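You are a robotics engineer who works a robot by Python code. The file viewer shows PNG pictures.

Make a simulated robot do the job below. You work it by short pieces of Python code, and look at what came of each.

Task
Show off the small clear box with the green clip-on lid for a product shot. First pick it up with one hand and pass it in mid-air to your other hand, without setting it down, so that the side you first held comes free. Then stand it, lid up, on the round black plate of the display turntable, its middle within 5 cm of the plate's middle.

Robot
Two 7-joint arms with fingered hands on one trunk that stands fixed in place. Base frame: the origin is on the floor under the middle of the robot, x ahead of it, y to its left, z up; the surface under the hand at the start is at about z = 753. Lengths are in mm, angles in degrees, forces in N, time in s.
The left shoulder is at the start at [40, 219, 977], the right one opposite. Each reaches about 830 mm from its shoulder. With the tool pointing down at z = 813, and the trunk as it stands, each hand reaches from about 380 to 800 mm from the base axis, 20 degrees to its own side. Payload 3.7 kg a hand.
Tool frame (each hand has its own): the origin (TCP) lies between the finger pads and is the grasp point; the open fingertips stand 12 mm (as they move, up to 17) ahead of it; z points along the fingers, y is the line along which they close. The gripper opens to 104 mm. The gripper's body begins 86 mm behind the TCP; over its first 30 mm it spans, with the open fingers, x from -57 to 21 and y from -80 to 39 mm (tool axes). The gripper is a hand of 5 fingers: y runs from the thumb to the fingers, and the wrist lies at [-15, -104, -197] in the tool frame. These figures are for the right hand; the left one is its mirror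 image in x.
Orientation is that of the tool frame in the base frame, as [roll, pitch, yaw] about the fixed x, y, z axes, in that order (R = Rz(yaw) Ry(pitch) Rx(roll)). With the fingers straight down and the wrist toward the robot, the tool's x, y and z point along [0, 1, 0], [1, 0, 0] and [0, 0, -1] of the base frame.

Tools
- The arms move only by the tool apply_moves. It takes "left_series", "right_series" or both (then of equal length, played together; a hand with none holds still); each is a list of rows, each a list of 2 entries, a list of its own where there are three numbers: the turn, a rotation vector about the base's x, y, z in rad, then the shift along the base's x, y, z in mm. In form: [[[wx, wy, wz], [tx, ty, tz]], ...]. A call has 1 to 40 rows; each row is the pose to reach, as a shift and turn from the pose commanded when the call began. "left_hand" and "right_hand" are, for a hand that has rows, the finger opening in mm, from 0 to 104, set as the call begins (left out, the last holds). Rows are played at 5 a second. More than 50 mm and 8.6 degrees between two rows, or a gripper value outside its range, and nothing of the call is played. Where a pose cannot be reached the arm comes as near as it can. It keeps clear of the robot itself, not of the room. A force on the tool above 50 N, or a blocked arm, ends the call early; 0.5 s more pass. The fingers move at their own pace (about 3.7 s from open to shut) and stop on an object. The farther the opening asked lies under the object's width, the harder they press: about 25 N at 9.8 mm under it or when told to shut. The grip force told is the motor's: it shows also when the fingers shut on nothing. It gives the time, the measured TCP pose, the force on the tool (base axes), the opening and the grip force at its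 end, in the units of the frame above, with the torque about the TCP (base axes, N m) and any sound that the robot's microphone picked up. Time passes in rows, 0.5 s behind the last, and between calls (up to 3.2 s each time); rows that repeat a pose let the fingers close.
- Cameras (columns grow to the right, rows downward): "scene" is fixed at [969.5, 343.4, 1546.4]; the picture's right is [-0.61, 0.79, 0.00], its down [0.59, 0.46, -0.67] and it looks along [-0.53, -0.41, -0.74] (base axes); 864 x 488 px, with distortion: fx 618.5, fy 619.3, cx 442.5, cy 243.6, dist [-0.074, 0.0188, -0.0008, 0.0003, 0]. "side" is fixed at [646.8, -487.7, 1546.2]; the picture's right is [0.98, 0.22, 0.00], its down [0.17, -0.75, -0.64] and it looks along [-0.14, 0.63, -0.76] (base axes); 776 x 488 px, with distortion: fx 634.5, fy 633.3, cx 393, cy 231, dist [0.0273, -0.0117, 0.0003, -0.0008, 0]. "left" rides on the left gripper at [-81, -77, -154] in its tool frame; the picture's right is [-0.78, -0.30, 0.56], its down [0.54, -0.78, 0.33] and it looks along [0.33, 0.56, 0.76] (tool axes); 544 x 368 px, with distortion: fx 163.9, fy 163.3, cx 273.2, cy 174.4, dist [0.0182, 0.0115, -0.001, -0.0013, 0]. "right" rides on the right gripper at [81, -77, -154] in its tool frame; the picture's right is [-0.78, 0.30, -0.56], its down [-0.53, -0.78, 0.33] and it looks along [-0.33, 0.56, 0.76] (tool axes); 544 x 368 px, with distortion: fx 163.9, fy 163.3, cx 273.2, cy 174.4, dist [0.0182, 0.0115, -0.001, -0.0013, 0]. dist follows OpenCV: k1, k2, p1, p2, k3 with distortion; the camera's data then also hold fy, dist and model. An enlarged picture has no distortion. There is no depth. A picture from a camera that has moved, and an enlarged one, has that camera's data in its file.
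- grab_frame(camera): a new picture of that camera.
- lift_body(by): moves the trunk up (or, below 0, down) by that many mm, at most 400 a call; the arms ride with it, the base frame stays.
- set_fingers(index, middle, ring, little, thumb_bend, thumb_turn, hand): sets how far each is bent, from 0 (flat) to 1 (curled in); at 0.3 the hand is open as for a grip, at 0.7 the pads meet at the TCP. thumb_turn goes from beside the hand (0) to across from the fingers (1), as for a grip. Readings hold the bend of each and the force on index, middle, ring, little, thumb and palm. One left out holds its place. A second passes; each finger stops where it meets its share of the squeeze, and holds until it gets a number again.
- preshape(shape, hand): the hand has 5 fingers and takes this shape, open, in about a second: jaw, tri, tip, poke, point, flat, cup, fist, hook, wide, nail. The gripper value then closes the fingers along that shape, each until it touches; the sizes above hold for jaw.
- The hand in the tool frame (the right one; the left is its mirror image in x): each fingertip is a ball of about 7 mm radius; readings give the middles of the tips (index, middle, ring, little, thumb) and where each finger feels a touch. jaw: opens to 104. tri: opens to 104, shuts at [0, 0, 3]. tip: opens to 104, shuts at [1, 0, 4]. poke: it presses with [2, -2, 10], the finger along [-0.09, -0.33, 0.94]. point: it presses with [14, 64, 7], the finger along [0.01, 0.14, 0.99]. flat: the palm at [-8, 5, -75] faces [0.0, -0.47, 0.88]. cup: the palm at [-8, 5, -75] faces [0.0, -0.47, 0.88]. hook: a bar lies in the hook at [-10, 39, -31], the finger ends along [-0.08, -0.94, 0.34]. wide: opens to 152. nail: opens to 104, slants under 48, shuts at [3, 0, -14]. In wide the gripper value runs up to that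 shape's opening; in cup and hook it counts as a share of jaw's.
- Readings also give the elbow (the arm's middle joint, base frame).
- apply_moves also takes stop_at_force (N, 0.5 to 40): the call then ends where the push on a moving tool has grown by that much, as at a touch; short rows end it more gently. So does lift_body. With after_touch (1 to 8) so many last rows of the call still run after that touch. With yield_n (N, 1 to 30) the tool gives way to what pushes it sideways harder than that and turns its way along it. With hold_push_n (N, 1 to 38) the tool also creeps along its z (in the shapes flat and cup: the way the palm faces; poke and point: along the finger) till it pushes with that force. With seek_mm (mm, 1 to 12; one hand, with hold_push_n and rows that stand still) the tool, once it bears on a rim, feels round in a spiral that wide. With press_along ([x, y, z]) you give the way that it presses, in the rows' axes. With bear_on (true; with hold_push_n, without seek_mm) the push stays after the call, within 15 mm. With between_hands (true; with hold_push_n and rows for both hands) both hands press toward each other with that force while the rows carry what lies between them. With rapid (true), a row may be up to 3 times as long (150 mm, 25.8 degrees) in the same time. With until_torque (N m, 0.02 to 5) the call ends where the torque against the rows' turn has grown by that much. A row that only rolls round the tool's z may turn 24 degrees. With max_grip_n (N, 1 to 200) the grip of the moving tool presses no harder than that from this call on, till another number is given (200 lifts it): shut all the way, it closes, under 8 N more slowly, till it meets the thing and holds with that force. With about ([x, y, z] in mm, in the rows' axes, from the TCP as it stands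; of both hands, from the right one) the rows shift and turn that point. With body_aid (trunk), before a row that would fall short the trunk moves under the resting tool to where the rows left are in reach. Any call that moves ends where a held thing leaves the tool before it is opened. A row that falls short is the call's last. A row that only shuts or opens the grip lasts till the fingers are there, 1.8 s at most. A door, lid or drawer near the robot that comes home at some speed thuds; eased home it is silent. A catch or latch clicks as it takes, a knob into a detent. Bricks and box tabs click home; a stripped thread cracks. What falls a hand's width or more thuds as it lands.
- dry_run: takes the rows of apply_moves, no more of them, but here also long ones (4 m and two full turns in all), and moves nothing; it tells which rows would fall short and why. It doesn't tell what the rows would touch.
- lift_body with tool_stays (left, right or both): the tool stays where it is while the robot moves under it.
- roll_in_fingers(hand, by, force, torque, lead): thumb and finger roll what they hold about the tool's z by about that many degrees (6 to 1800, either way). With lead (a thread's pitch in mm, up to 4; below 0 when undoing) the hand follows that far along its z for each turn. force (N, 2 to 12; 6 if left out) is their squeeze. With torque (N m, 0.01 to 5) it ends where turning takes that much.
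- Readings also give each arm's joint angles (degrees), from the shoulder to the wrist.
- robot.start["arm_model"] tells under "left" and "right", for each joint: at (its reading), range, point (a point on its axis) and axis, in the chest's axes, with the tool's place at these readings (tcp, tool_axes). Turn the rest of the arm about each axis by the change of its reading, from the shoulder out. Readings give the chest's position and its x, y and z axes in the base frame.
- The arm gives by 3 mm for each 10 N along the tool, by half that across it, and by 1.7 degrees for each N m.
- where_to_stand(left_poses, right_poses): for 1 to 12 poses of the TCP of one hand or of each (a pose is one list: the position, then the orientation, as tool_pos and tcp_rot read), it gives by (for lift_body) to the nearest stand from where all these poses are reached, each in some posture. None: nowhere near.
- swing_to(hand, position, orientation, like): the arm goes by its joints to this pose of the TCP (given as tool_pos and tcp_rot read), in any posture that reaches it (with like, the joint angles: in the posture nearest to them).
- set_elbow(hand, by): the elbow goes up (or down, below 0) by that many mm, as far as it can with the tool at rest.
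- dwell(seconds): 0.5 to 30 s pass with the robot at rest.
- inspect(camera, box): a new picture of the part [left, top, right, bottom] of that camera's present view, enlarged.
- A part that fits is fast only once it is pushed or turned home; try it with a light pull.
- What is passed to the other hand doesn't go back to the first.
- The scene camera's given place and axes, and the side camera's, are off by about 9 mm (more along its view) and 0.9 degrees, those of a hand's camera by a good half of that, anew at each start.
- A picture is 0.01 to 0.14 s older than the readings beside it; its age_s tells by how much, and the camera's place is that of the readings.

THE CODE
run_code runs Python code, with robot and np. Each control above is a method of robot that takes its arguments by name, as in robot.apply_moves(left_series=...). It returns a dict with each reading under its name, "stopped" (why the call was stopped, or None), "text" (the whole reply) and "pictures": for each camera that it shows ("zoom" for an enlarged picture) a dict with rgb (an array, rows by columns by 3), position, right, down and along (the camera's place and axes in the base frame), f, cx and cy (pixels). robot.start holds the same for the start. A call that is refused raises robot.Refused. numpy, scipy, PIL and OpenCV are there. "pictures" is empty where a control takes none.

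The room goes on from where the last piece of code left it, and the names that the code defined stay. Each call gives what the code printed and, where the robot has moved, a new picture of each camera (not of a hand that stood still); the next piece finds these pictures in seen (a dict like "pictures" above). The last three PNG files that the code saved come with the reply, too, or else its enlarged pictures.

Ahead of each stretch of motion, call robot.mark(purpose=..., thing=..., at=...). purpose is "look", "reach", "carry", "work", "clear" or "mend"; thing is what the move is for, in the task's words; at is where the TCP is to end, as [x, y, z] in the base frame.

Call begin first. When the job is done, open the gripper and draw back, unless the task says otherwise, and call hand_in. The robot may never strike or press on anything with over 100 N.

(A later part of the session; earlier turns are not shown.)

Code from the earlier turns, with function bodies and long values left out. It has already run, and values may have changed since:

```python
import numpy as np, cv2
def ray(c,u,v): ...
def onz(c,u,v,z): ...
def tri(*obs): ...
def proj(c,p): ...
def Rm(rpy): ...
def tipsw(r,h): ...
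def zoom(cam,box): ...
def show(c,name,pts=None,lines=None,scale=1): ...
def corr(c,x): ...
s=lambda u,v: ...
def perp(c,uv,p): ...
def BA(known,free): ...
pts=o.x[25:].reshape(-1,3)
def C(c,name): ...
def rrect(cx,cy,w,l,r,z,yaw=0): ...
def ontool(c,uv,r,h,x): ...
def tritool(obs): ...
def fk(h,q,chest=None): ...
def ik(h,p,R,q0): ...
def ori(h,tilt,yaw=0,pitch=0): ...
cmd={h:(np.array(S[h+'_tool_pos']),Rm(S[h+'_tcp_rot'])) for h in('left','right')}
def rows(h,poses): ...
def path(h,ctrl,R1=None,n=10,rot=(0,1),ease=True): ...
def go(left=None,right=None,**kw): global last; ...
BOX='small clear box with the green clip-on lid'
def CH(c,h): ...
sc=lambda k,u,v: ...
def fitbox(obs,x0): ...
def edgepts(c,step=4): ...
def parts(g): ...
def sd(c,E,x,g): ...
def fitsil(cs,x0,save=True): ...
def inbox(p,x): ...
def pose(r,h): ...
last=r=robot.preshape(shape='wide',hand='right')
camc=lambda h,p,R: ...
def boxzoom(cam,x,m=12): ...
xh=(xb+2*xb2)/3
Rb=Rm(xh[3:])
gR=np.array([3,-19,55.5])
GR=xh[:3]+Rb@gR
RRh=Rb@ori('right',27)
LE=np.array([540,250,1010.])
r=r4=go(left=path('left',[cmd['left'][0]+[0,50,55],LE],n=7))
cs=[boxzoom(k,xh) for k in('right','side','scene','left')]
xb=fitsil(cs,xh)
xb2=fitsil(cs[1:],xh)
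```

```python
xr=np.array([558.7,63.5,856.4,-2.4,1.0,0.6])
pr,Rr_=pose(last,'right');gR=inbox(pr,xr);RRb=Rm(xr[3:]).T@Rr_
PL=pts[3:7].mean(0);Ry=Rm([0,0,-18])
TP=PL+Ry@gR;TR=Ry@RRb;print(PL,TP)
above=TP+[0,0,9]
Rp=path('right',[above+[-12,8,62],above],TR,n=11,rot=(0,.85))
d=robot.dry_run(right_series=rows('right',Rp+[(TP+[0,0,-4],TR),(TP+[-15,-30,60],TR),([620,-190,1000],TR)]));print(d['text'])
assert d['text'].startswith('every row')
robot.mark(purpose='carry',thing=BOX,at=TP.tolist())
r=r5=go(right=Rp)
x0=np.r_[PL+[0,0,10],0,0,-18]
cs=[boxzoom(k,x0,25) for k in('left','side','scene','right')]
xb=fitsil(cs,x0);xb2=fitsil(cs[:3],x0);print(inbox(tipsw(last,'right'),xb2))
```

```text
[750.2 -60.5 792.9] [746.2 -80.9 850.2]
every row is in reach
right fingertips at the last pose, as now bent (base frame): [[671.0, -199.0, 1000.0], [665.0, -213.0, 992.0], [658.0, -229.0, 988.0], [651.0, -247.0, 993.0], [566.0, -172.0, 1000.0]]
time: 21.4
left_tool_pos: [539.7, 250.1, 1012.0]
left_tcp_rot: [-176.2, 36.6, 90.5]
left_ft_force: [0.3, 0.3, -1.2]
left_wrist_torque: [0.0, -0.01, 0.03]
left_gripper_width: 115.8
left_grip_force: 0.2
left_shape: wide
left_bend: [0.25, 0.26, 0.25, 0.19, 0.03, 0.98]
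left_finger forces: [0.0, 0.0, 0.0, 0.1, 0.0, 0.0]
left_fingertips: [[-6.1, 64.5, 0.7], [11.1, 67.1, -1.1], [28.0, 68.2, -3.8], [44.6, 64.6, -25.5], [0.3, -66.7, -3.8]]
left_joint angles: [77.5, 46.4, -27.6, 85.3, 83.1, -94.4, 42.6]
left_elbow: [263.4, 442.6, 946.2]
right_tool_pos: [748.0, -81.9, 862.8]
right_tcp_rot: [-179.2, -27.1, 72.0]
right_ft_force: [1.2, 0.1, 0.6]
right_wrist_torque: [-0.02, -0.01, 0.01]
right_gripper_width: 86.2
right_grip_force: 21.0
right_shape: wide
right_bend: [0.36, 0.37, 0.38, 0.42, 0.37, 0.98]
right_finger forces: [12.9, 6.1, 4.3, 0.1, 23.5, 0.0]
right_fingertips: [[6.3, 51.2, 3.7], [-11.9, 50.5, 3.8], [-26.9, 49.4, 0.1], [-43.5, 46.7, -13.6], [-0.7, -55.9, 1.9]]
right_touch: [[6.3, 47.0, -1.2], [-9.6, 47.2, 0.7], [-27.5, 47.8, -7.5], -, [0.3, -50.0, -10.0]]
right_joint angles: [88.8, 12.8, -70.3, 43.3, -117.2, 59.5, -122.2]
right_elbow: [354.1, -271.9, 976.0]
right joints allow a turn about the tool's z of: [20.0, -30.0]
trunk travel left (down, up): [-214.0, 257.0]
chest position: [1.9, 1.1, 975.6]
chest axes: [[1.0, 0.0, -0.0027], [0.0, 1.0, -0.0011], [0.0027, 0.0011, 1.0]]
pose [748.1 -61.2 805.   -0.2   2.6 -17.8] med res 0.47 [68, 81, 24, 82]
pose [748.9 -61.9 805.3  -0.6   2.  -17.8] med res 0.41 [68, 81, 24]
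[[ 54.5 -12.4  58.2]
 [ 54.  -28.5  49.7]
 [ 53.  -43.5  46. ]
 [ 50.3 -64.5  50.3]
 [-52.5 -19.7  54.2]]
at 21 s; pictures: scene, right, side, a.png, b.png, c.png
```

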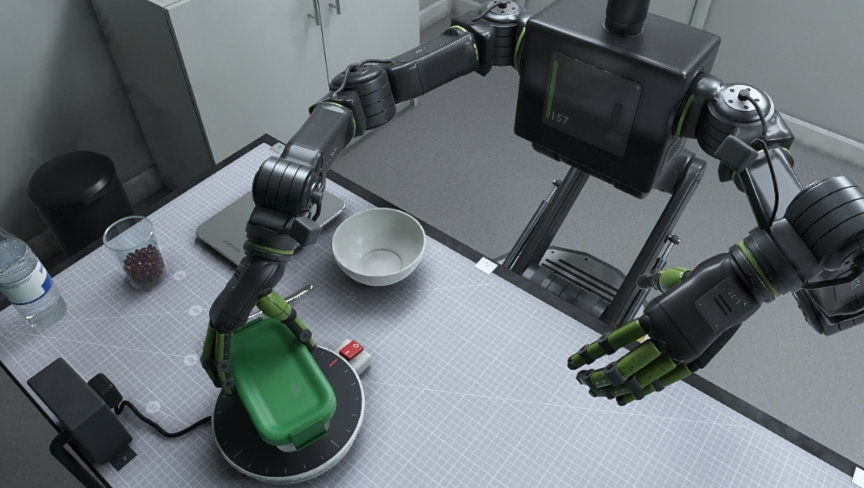

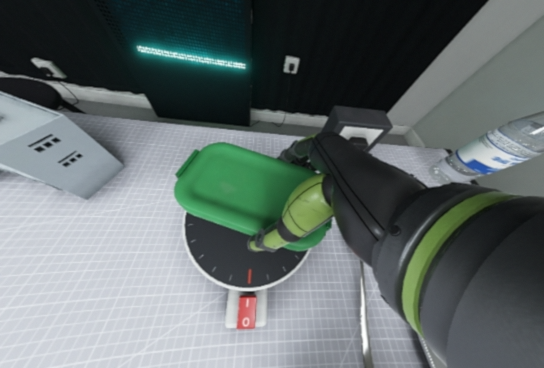

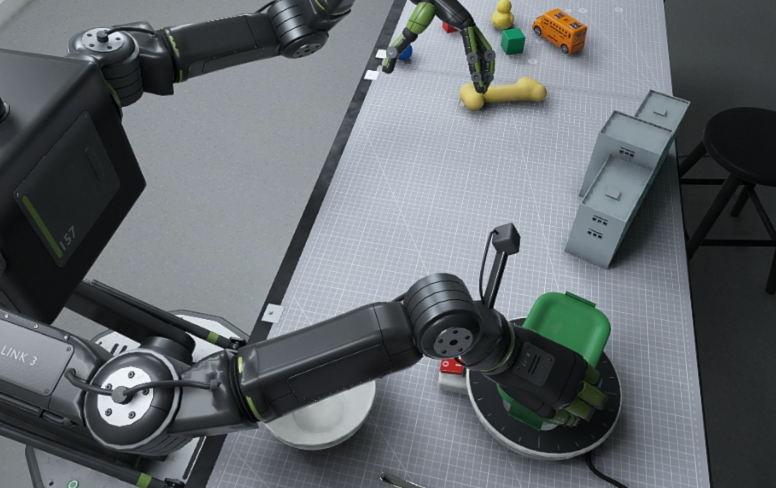

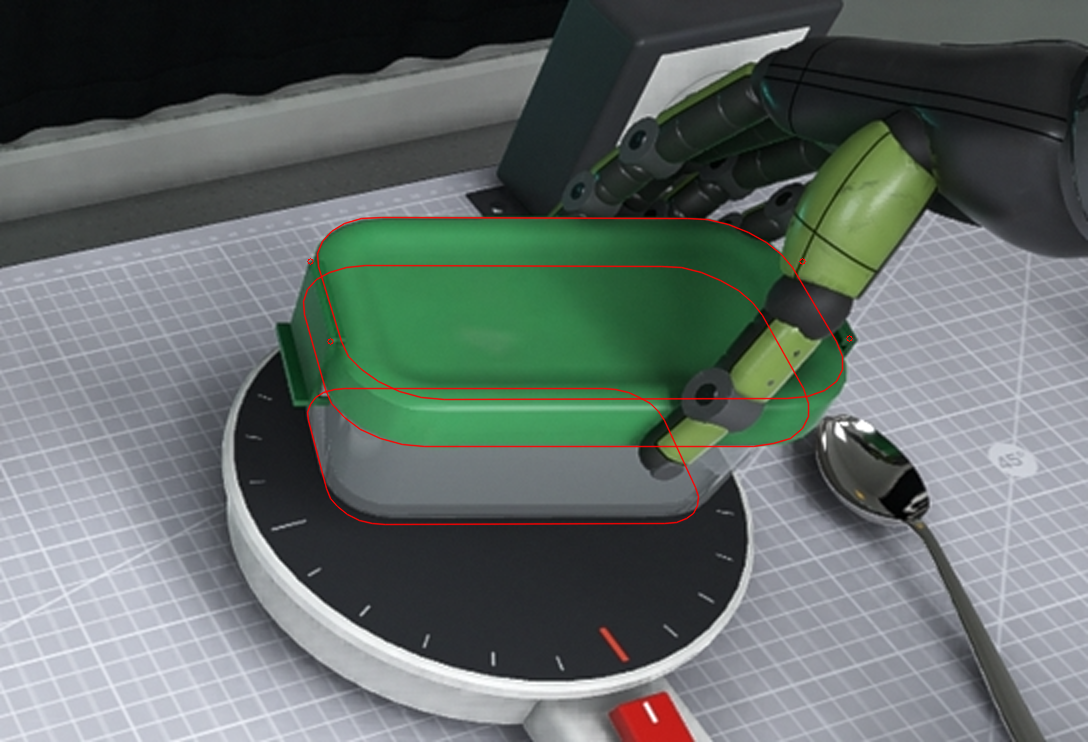

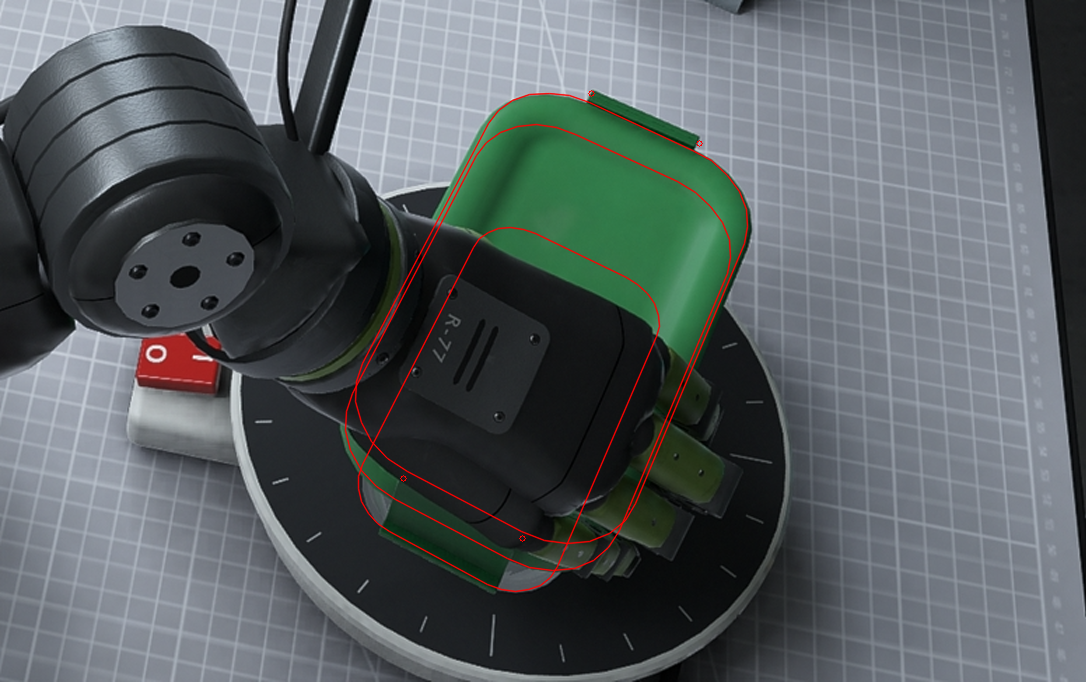

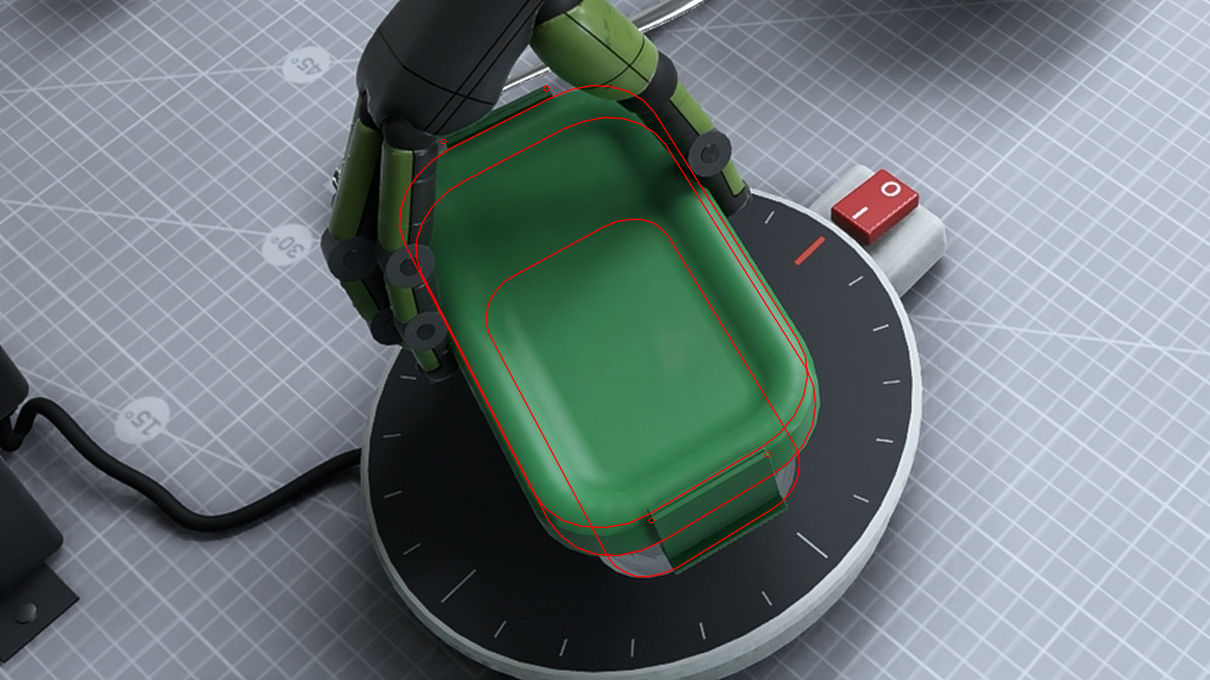

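```python
robot.mark(purpose='carry',thing=BOX,at=TP.tolist())
r=r6=go(right=path('right',[cmd['right'][0]+[0,0,-18]],n=7,ease=False),stop_at_force=3)
x0=np.r_[PL,0,0,-18]
cs=[boxzoom(k,x0,25) for k in('left','side','scene')]
xb=fitsil(cs,x0)
```

```text
time: 23.2
left_tool_pos: [539.8, 250.3, 1011.7]
left_tcp_rot: [-176.2, 36.6, 90.5]
left_ft_force: [0.3, 0.6, 0.7]
left_wrist_torque: [-0.02, 0.0, 0.01]
left_gripper_width: 115.8
left_grip_force: 0.0
left_shape: wide
left_bend: [0.25, 0.26, 0.25, 0.19, 0.03, 0.98]
left_finger forces: [0.0, 0.0, 0.0, 0.0, 0.0, 0.0]
left_fingertips: [[-6.1, 64.5, 0.7], [11.1, 67.1, -1.1], [28.0, 68.2, -3.8], [44.6, 64.6, -25.5], [0.3, -66.7, -3.8]]
left_joint angles: [77.5, 46.4, -27.6, 85.1, 83.0, -94.4, 42.4]
left_elbow: [265.4, 443.1, 946.9]
right_tool_pos: [746.3, -81.9, 848.6]
right_tcp_rot: [-179.3, -27.2, 72.0]
right_ft_force: [-0.8, -1.5, 1.8]
right_wrist_torque: [0.0, -0.08, -0.03]
right_gripper_width: 86.6
right_grip_force: 22.2
right_shape: wide
right_bend: [0.37, 0.37, 0.39, 0.42, 0.37, 0.98]
right_finger forces: [12.3, 5.2, 4.4, 0.1, 22.6, 0.1]
right_fingertips: [[6.3, 51.2, 3.7], [-11.2, 49.9, 4.3], [-28.1, 48.2, -0.3], [-43.5, 46.7, -13.6], [0.1, -56.8, 1.8]]
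right_touch: [[6.2, 47.4, 1.1], [-10.0, 46.8, 1.2], [-26.7, 47.3, -8.7], -, [-0.4, -50.3, -10.8]]
right_joint angles: [87.6, 13.0, -70.8, 44.0, -117.7, 58.4, -121.5]
right_elbow: [354.2, -271.5, 969.9]
right joints allow a turn about the tool's z of: [20.0, -30.0]
trunk travel left (down, up): [-214.0, 258.0]
chest position: [1.5, 1.0, 975.6]
chest axes: [[1.0, -0.0001, -0.0022], [0.0001, 1.0, -0.001], [0.0022, 0.001, 1.0]]
stopped in row 7 (right hand): the force on the tool changed by as much as was asked; the commanded pose now lies on the row's line, as far along as the tool got
pose [748.7 -60.9 792.9  -0.    1.2 -17.5] med res 0.34 [66, 74, 16]
at 23 s; pictures: scene, right, side, a.png, b.png, c.png
```

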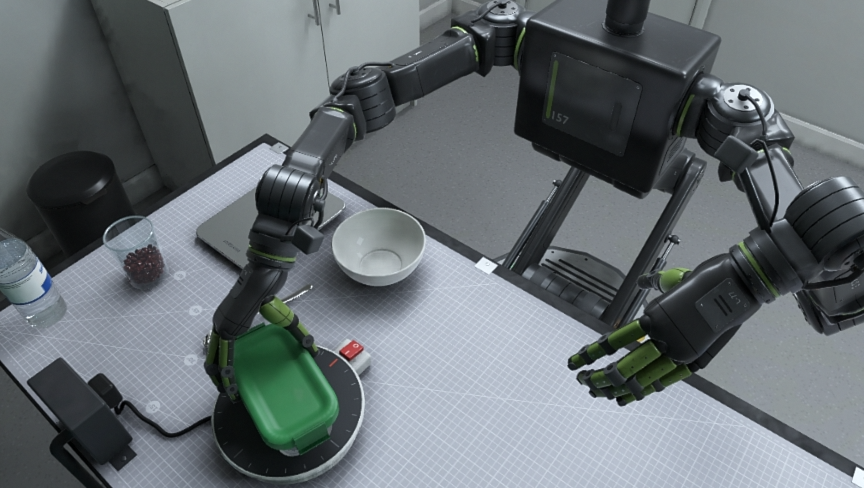

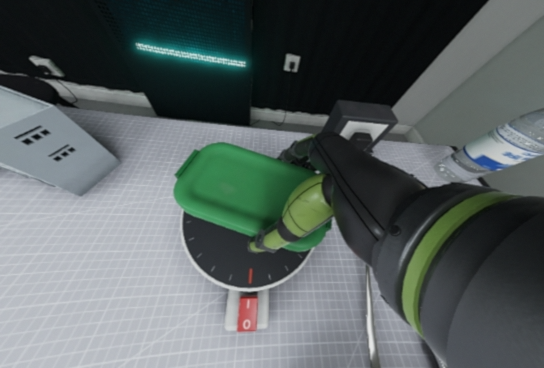

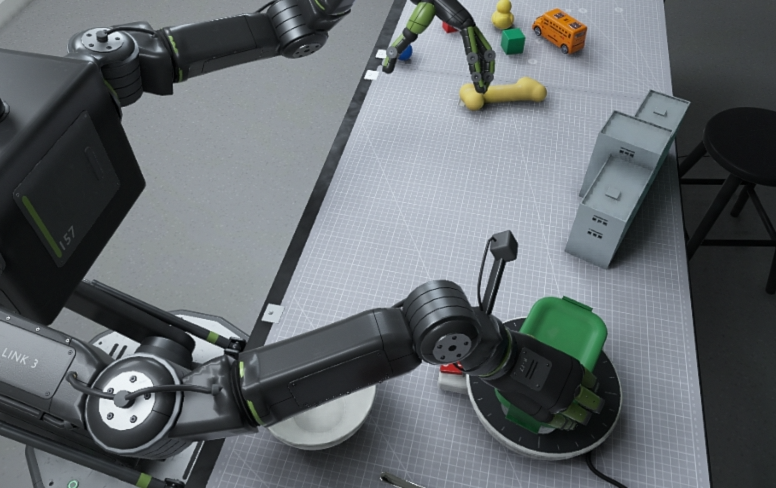

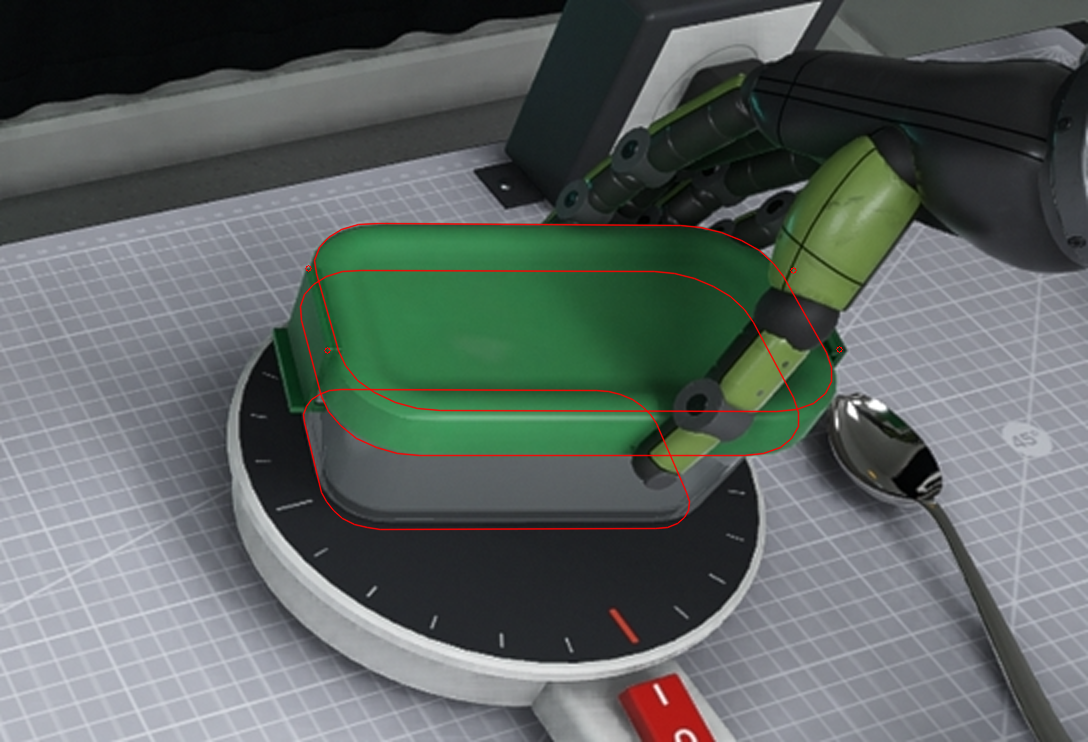

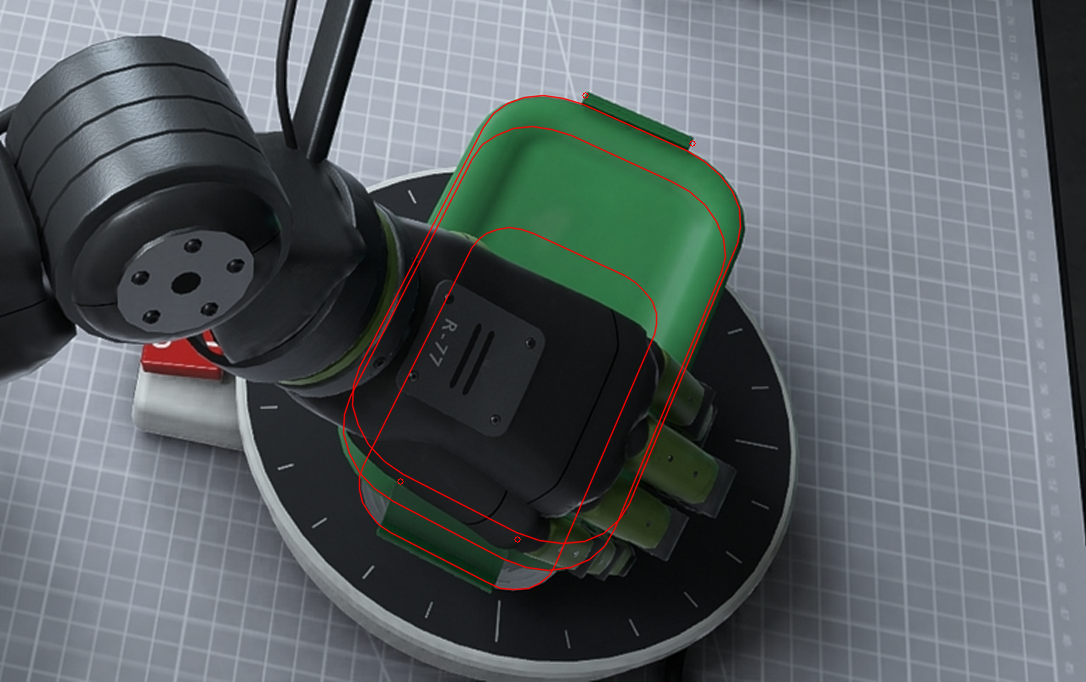

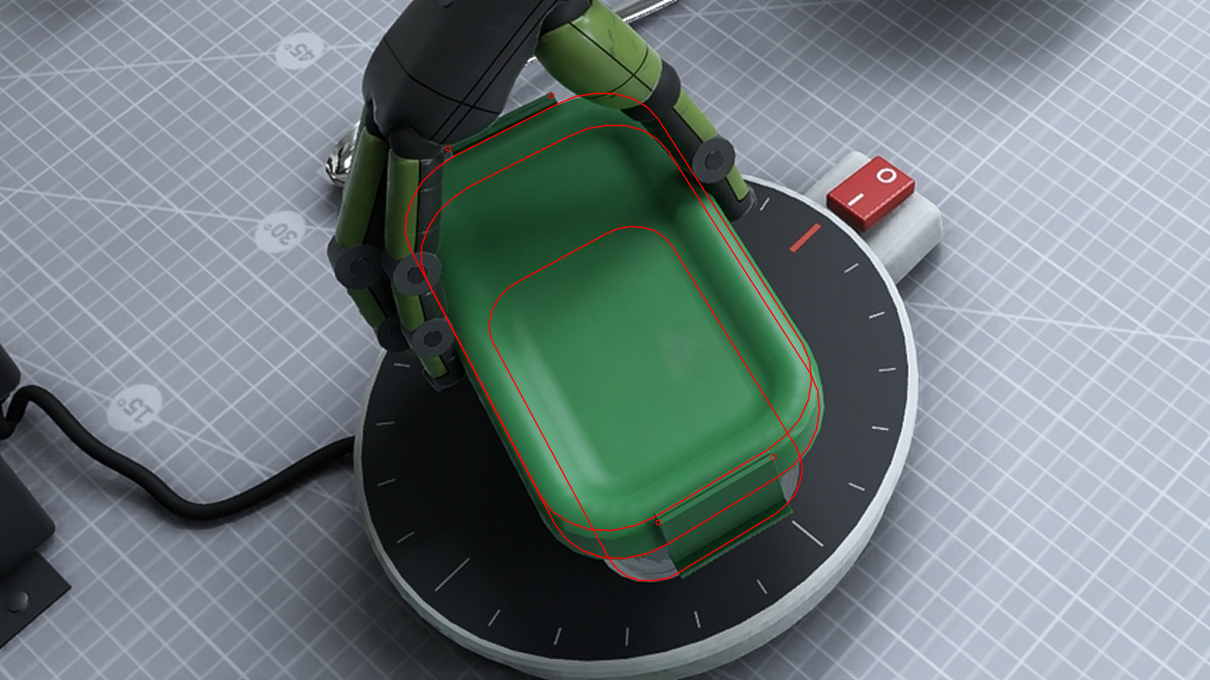

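```python
RE=np.array([620,-200,1000.])
robot.mark(purpose='clear',thing=BOX,at=RE.tolist())
r=r7=go(right=[cmd['right']],right_hand=124)
assert not r['stopped'] and max(r['right_finger forces'])<1 and r['right_gripper_width']>114
p0=cmd['right'][0];back=-cmd['right'][1][:,2]
Rp=path('right',[p0+back*70,p0+back*140,RE],n=10)
print(np.array([inbox(p,xb) for p,_ in Rp]))
r=r8=go(right=Rp)
cs=[boxzoom(k,x0,35) for k in('left','side','scene')]
xb=fitsil(cs,x0,save=False);print('off centre',np.linalg.norm(xb[:2]-PL[:2]))
```

```text
time: 24.6
left_tool_pos: [539.8, 250.5, 1011.8]
left_tcp_rot: [-176.3, 36.7, 90.4]
left_ft_force: [-0.4, -0.2, 0.9]
left_mean force: [0.24, 0.08, -0.07]
left_wrist_torque: [0.0, 0.0, 0.02]
left_gripper_width: 115.8
left_grip_force: 0.1
left_shape: wide
left_bend: [0.25, 0.26, 0.25, 0.19, 0.03, 0.98]
left_finger forces: [0.1, 0.0, 0.0, 0.0, 0.0, 0.0]
left_fingertips: [[-6.1, 64.5, 0.7], [11.1, 67.1, -1.1], [28.0, 68.2, -3.8], [44.6, 64.6, -25.5], [0.3, -66.7, -3.8]]
left_joint angles: [77.5, 46.5, -27.6, 85.2, 83.1, -94.4, 42.5]
left_elbow: [263.3, 441.6, 947.5]
right_tool_pos: [746.5, -82.1, 850.2]
right_tcp_rot: [-179.2, -27.1, 72.0]
right_ft_force: [0.0, 0.8, -0.1]
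right_mean force: [-0.09, 0.19, 0.36]
right_wrist_torque: [0.02, 0.0, 0.0]
right_gripper_width: 124.8
right_grip_force: 0.1
right_shape: wide
right_bend: [0.25, 0.25, 0.23, 0.17, 0.0, 1.0]
right_finger forces: [0.1, 0.1, 0.0, 0.0, 0.0, 0.1]
right_fingertips: [[5.0, 68.5, -3.6], [-10.8, 69.0, -1.9], [-27.7, 69.7, -6.4], [-42.4, 67.3, -26.0], [0.5, -70.3, -4.6]]
right_joint angles: [87.6, 13.1, -70.8, 44.0, -117.6, 58.4, -121.6]
right_elbow: [354.5, -273.7, 970.4]
right joints allow a turn about the tool's z of: [20.0, -30.0]
trunk travel left (down, up): [-214.0, 258.0]
chest position: [1.8, 1.1, 975.6]
chest axes: [[1.0, 0.0, -0.0025], [0.0, 1.0, -0.0011], [0.0025, 0.0011, 1.0]]
[[   2.7  -26.3   66.6]
 [   2.2  -35.9   84.6]
 [   0.4  -49.   107.6]
 [  -4.7  -66.   132.6]
 [ -14.7  -86.4  156.1]
 [ -29.4 -108.5  175.1]
 [ -46.6 -130.   188.7]
 [ -63.2 -148.7  197.5]
 [ -76.8 -163.   202.8]
 [ -85.2 -171.4  205.4]]
time: 27.1
left_tool_pos: [539.8, 249.8, 1011.9]
left_tcp_rot: [-176.3, 36.7, 90.4]
left_ft_force: [0.6, -0.2, -0.7]
left_wrist_torque: [-0.03, 0.02, 0.02]
left_gripper_width: 115.8
left_grip_force: 0.1
left_shape: wide
left_bend: [0.25, 0.26, 0.25, 0.19, 0.03, 0.98]
left_finger forces: [0.1, 0.0, 0.0, 0.0, 0.0, 0.0]
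left_fingertips: [[-6.1, 64.5, 0.7], [11.1, 67.1, -1.1], [28.0, 68.2, -3.8], [44.6, 64.6, -25.5], [0.3, -66.7, -3.8]]
left_joint angles: [77.5, 46.4, -27.6, 85.1, 83.0, -94.4, 42.4]
left_elbow: [262.1, 443.1, 946.9]
right_tool_pos: [619.8, -199.8, 1000.8]
right_tcp_rot: [-179.3, -27.2, 72.0]
right_ft_force: [-0.8, 0.8, 0.6]
right_wrist_torque: [0.03, -0.01, -0.01]
right_gripper_width: 124.2
right_grip_force: 0.1
right_shape: wide
right_bend: [0.25, 0.25, 0.23, 0.17, 0.01, 1.0]
right_finger forces: [0.0, 0.1, 0.1, 0.1, 0.0, 0.0]
right_fingertips: [[5.0, 68.5, -3.6], [-10.8, 69.0, -1.9], [-27.7, 69.7, -6.4], [-42.4, 67.3, -26.0], [0.5, -70.3, -4.6]]
right_joint angles: [97.9, 41.4, -64.5, 80.4, -107.5, 80.7, -116.1]
right_elbow: [284.5, -413.6, 1023.1]
right joints allow a turn about the tool's z of: [80.0, -40.0]
trunk travel left (down, up): [-214.0, 258.0]
chest position: [1.7, 0.2, 977.2]
chest axes: [[1.0, 0.0, -0.0019], [0.0, 1.0, -0.0003], [0.0019, 0.0003, 1.0]]
pose [749.2 -61.2 792.9   0.2   0.7 -17.5] med res 0.39 [84, 67, 53]
off centre 1.2239746465670338
at 27 s; pictures: scene, right, side, 116_zoom.png, 118_zoom.png, 120_zoom.png
```

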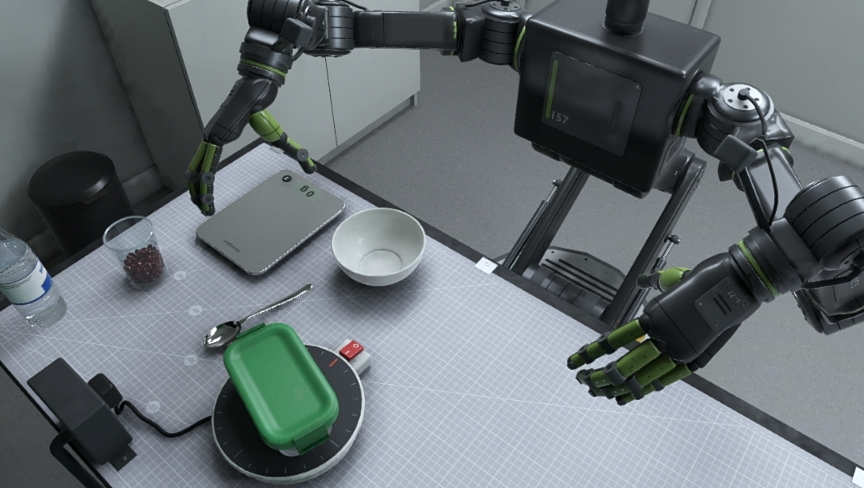

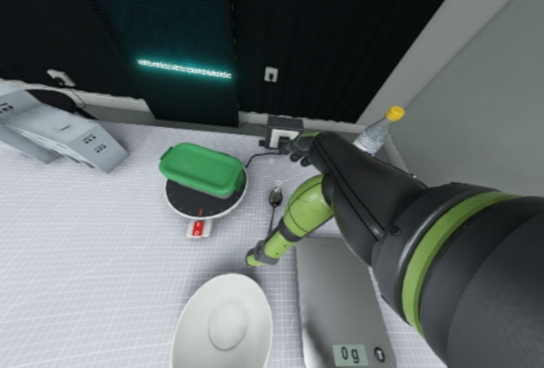

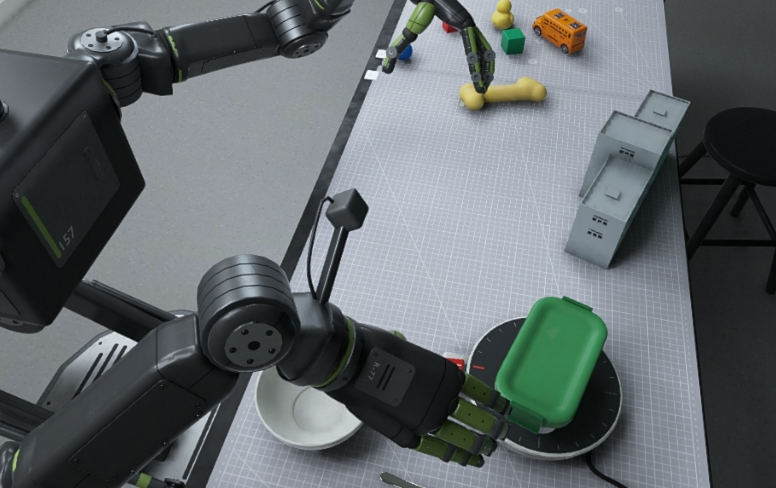

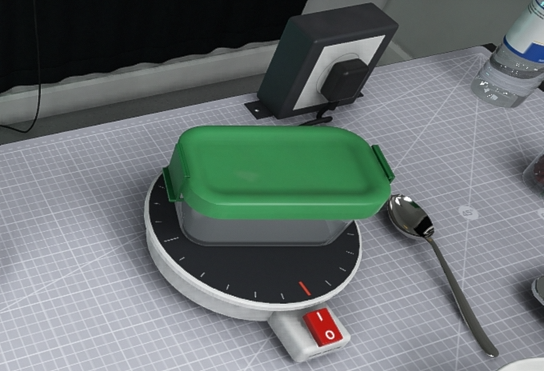

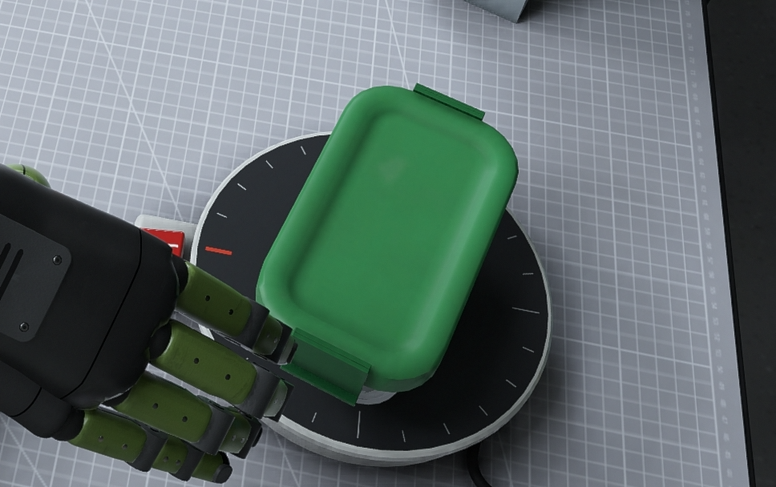

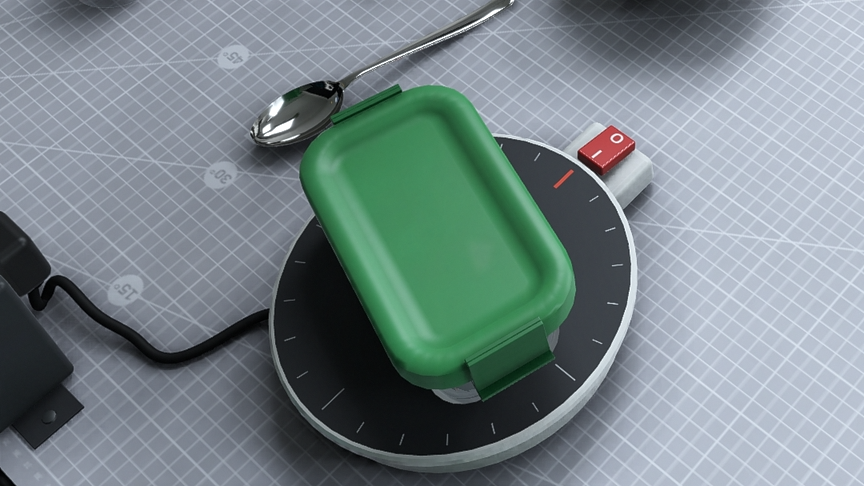

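Request:
hand_in()

```text
Handed in.
```

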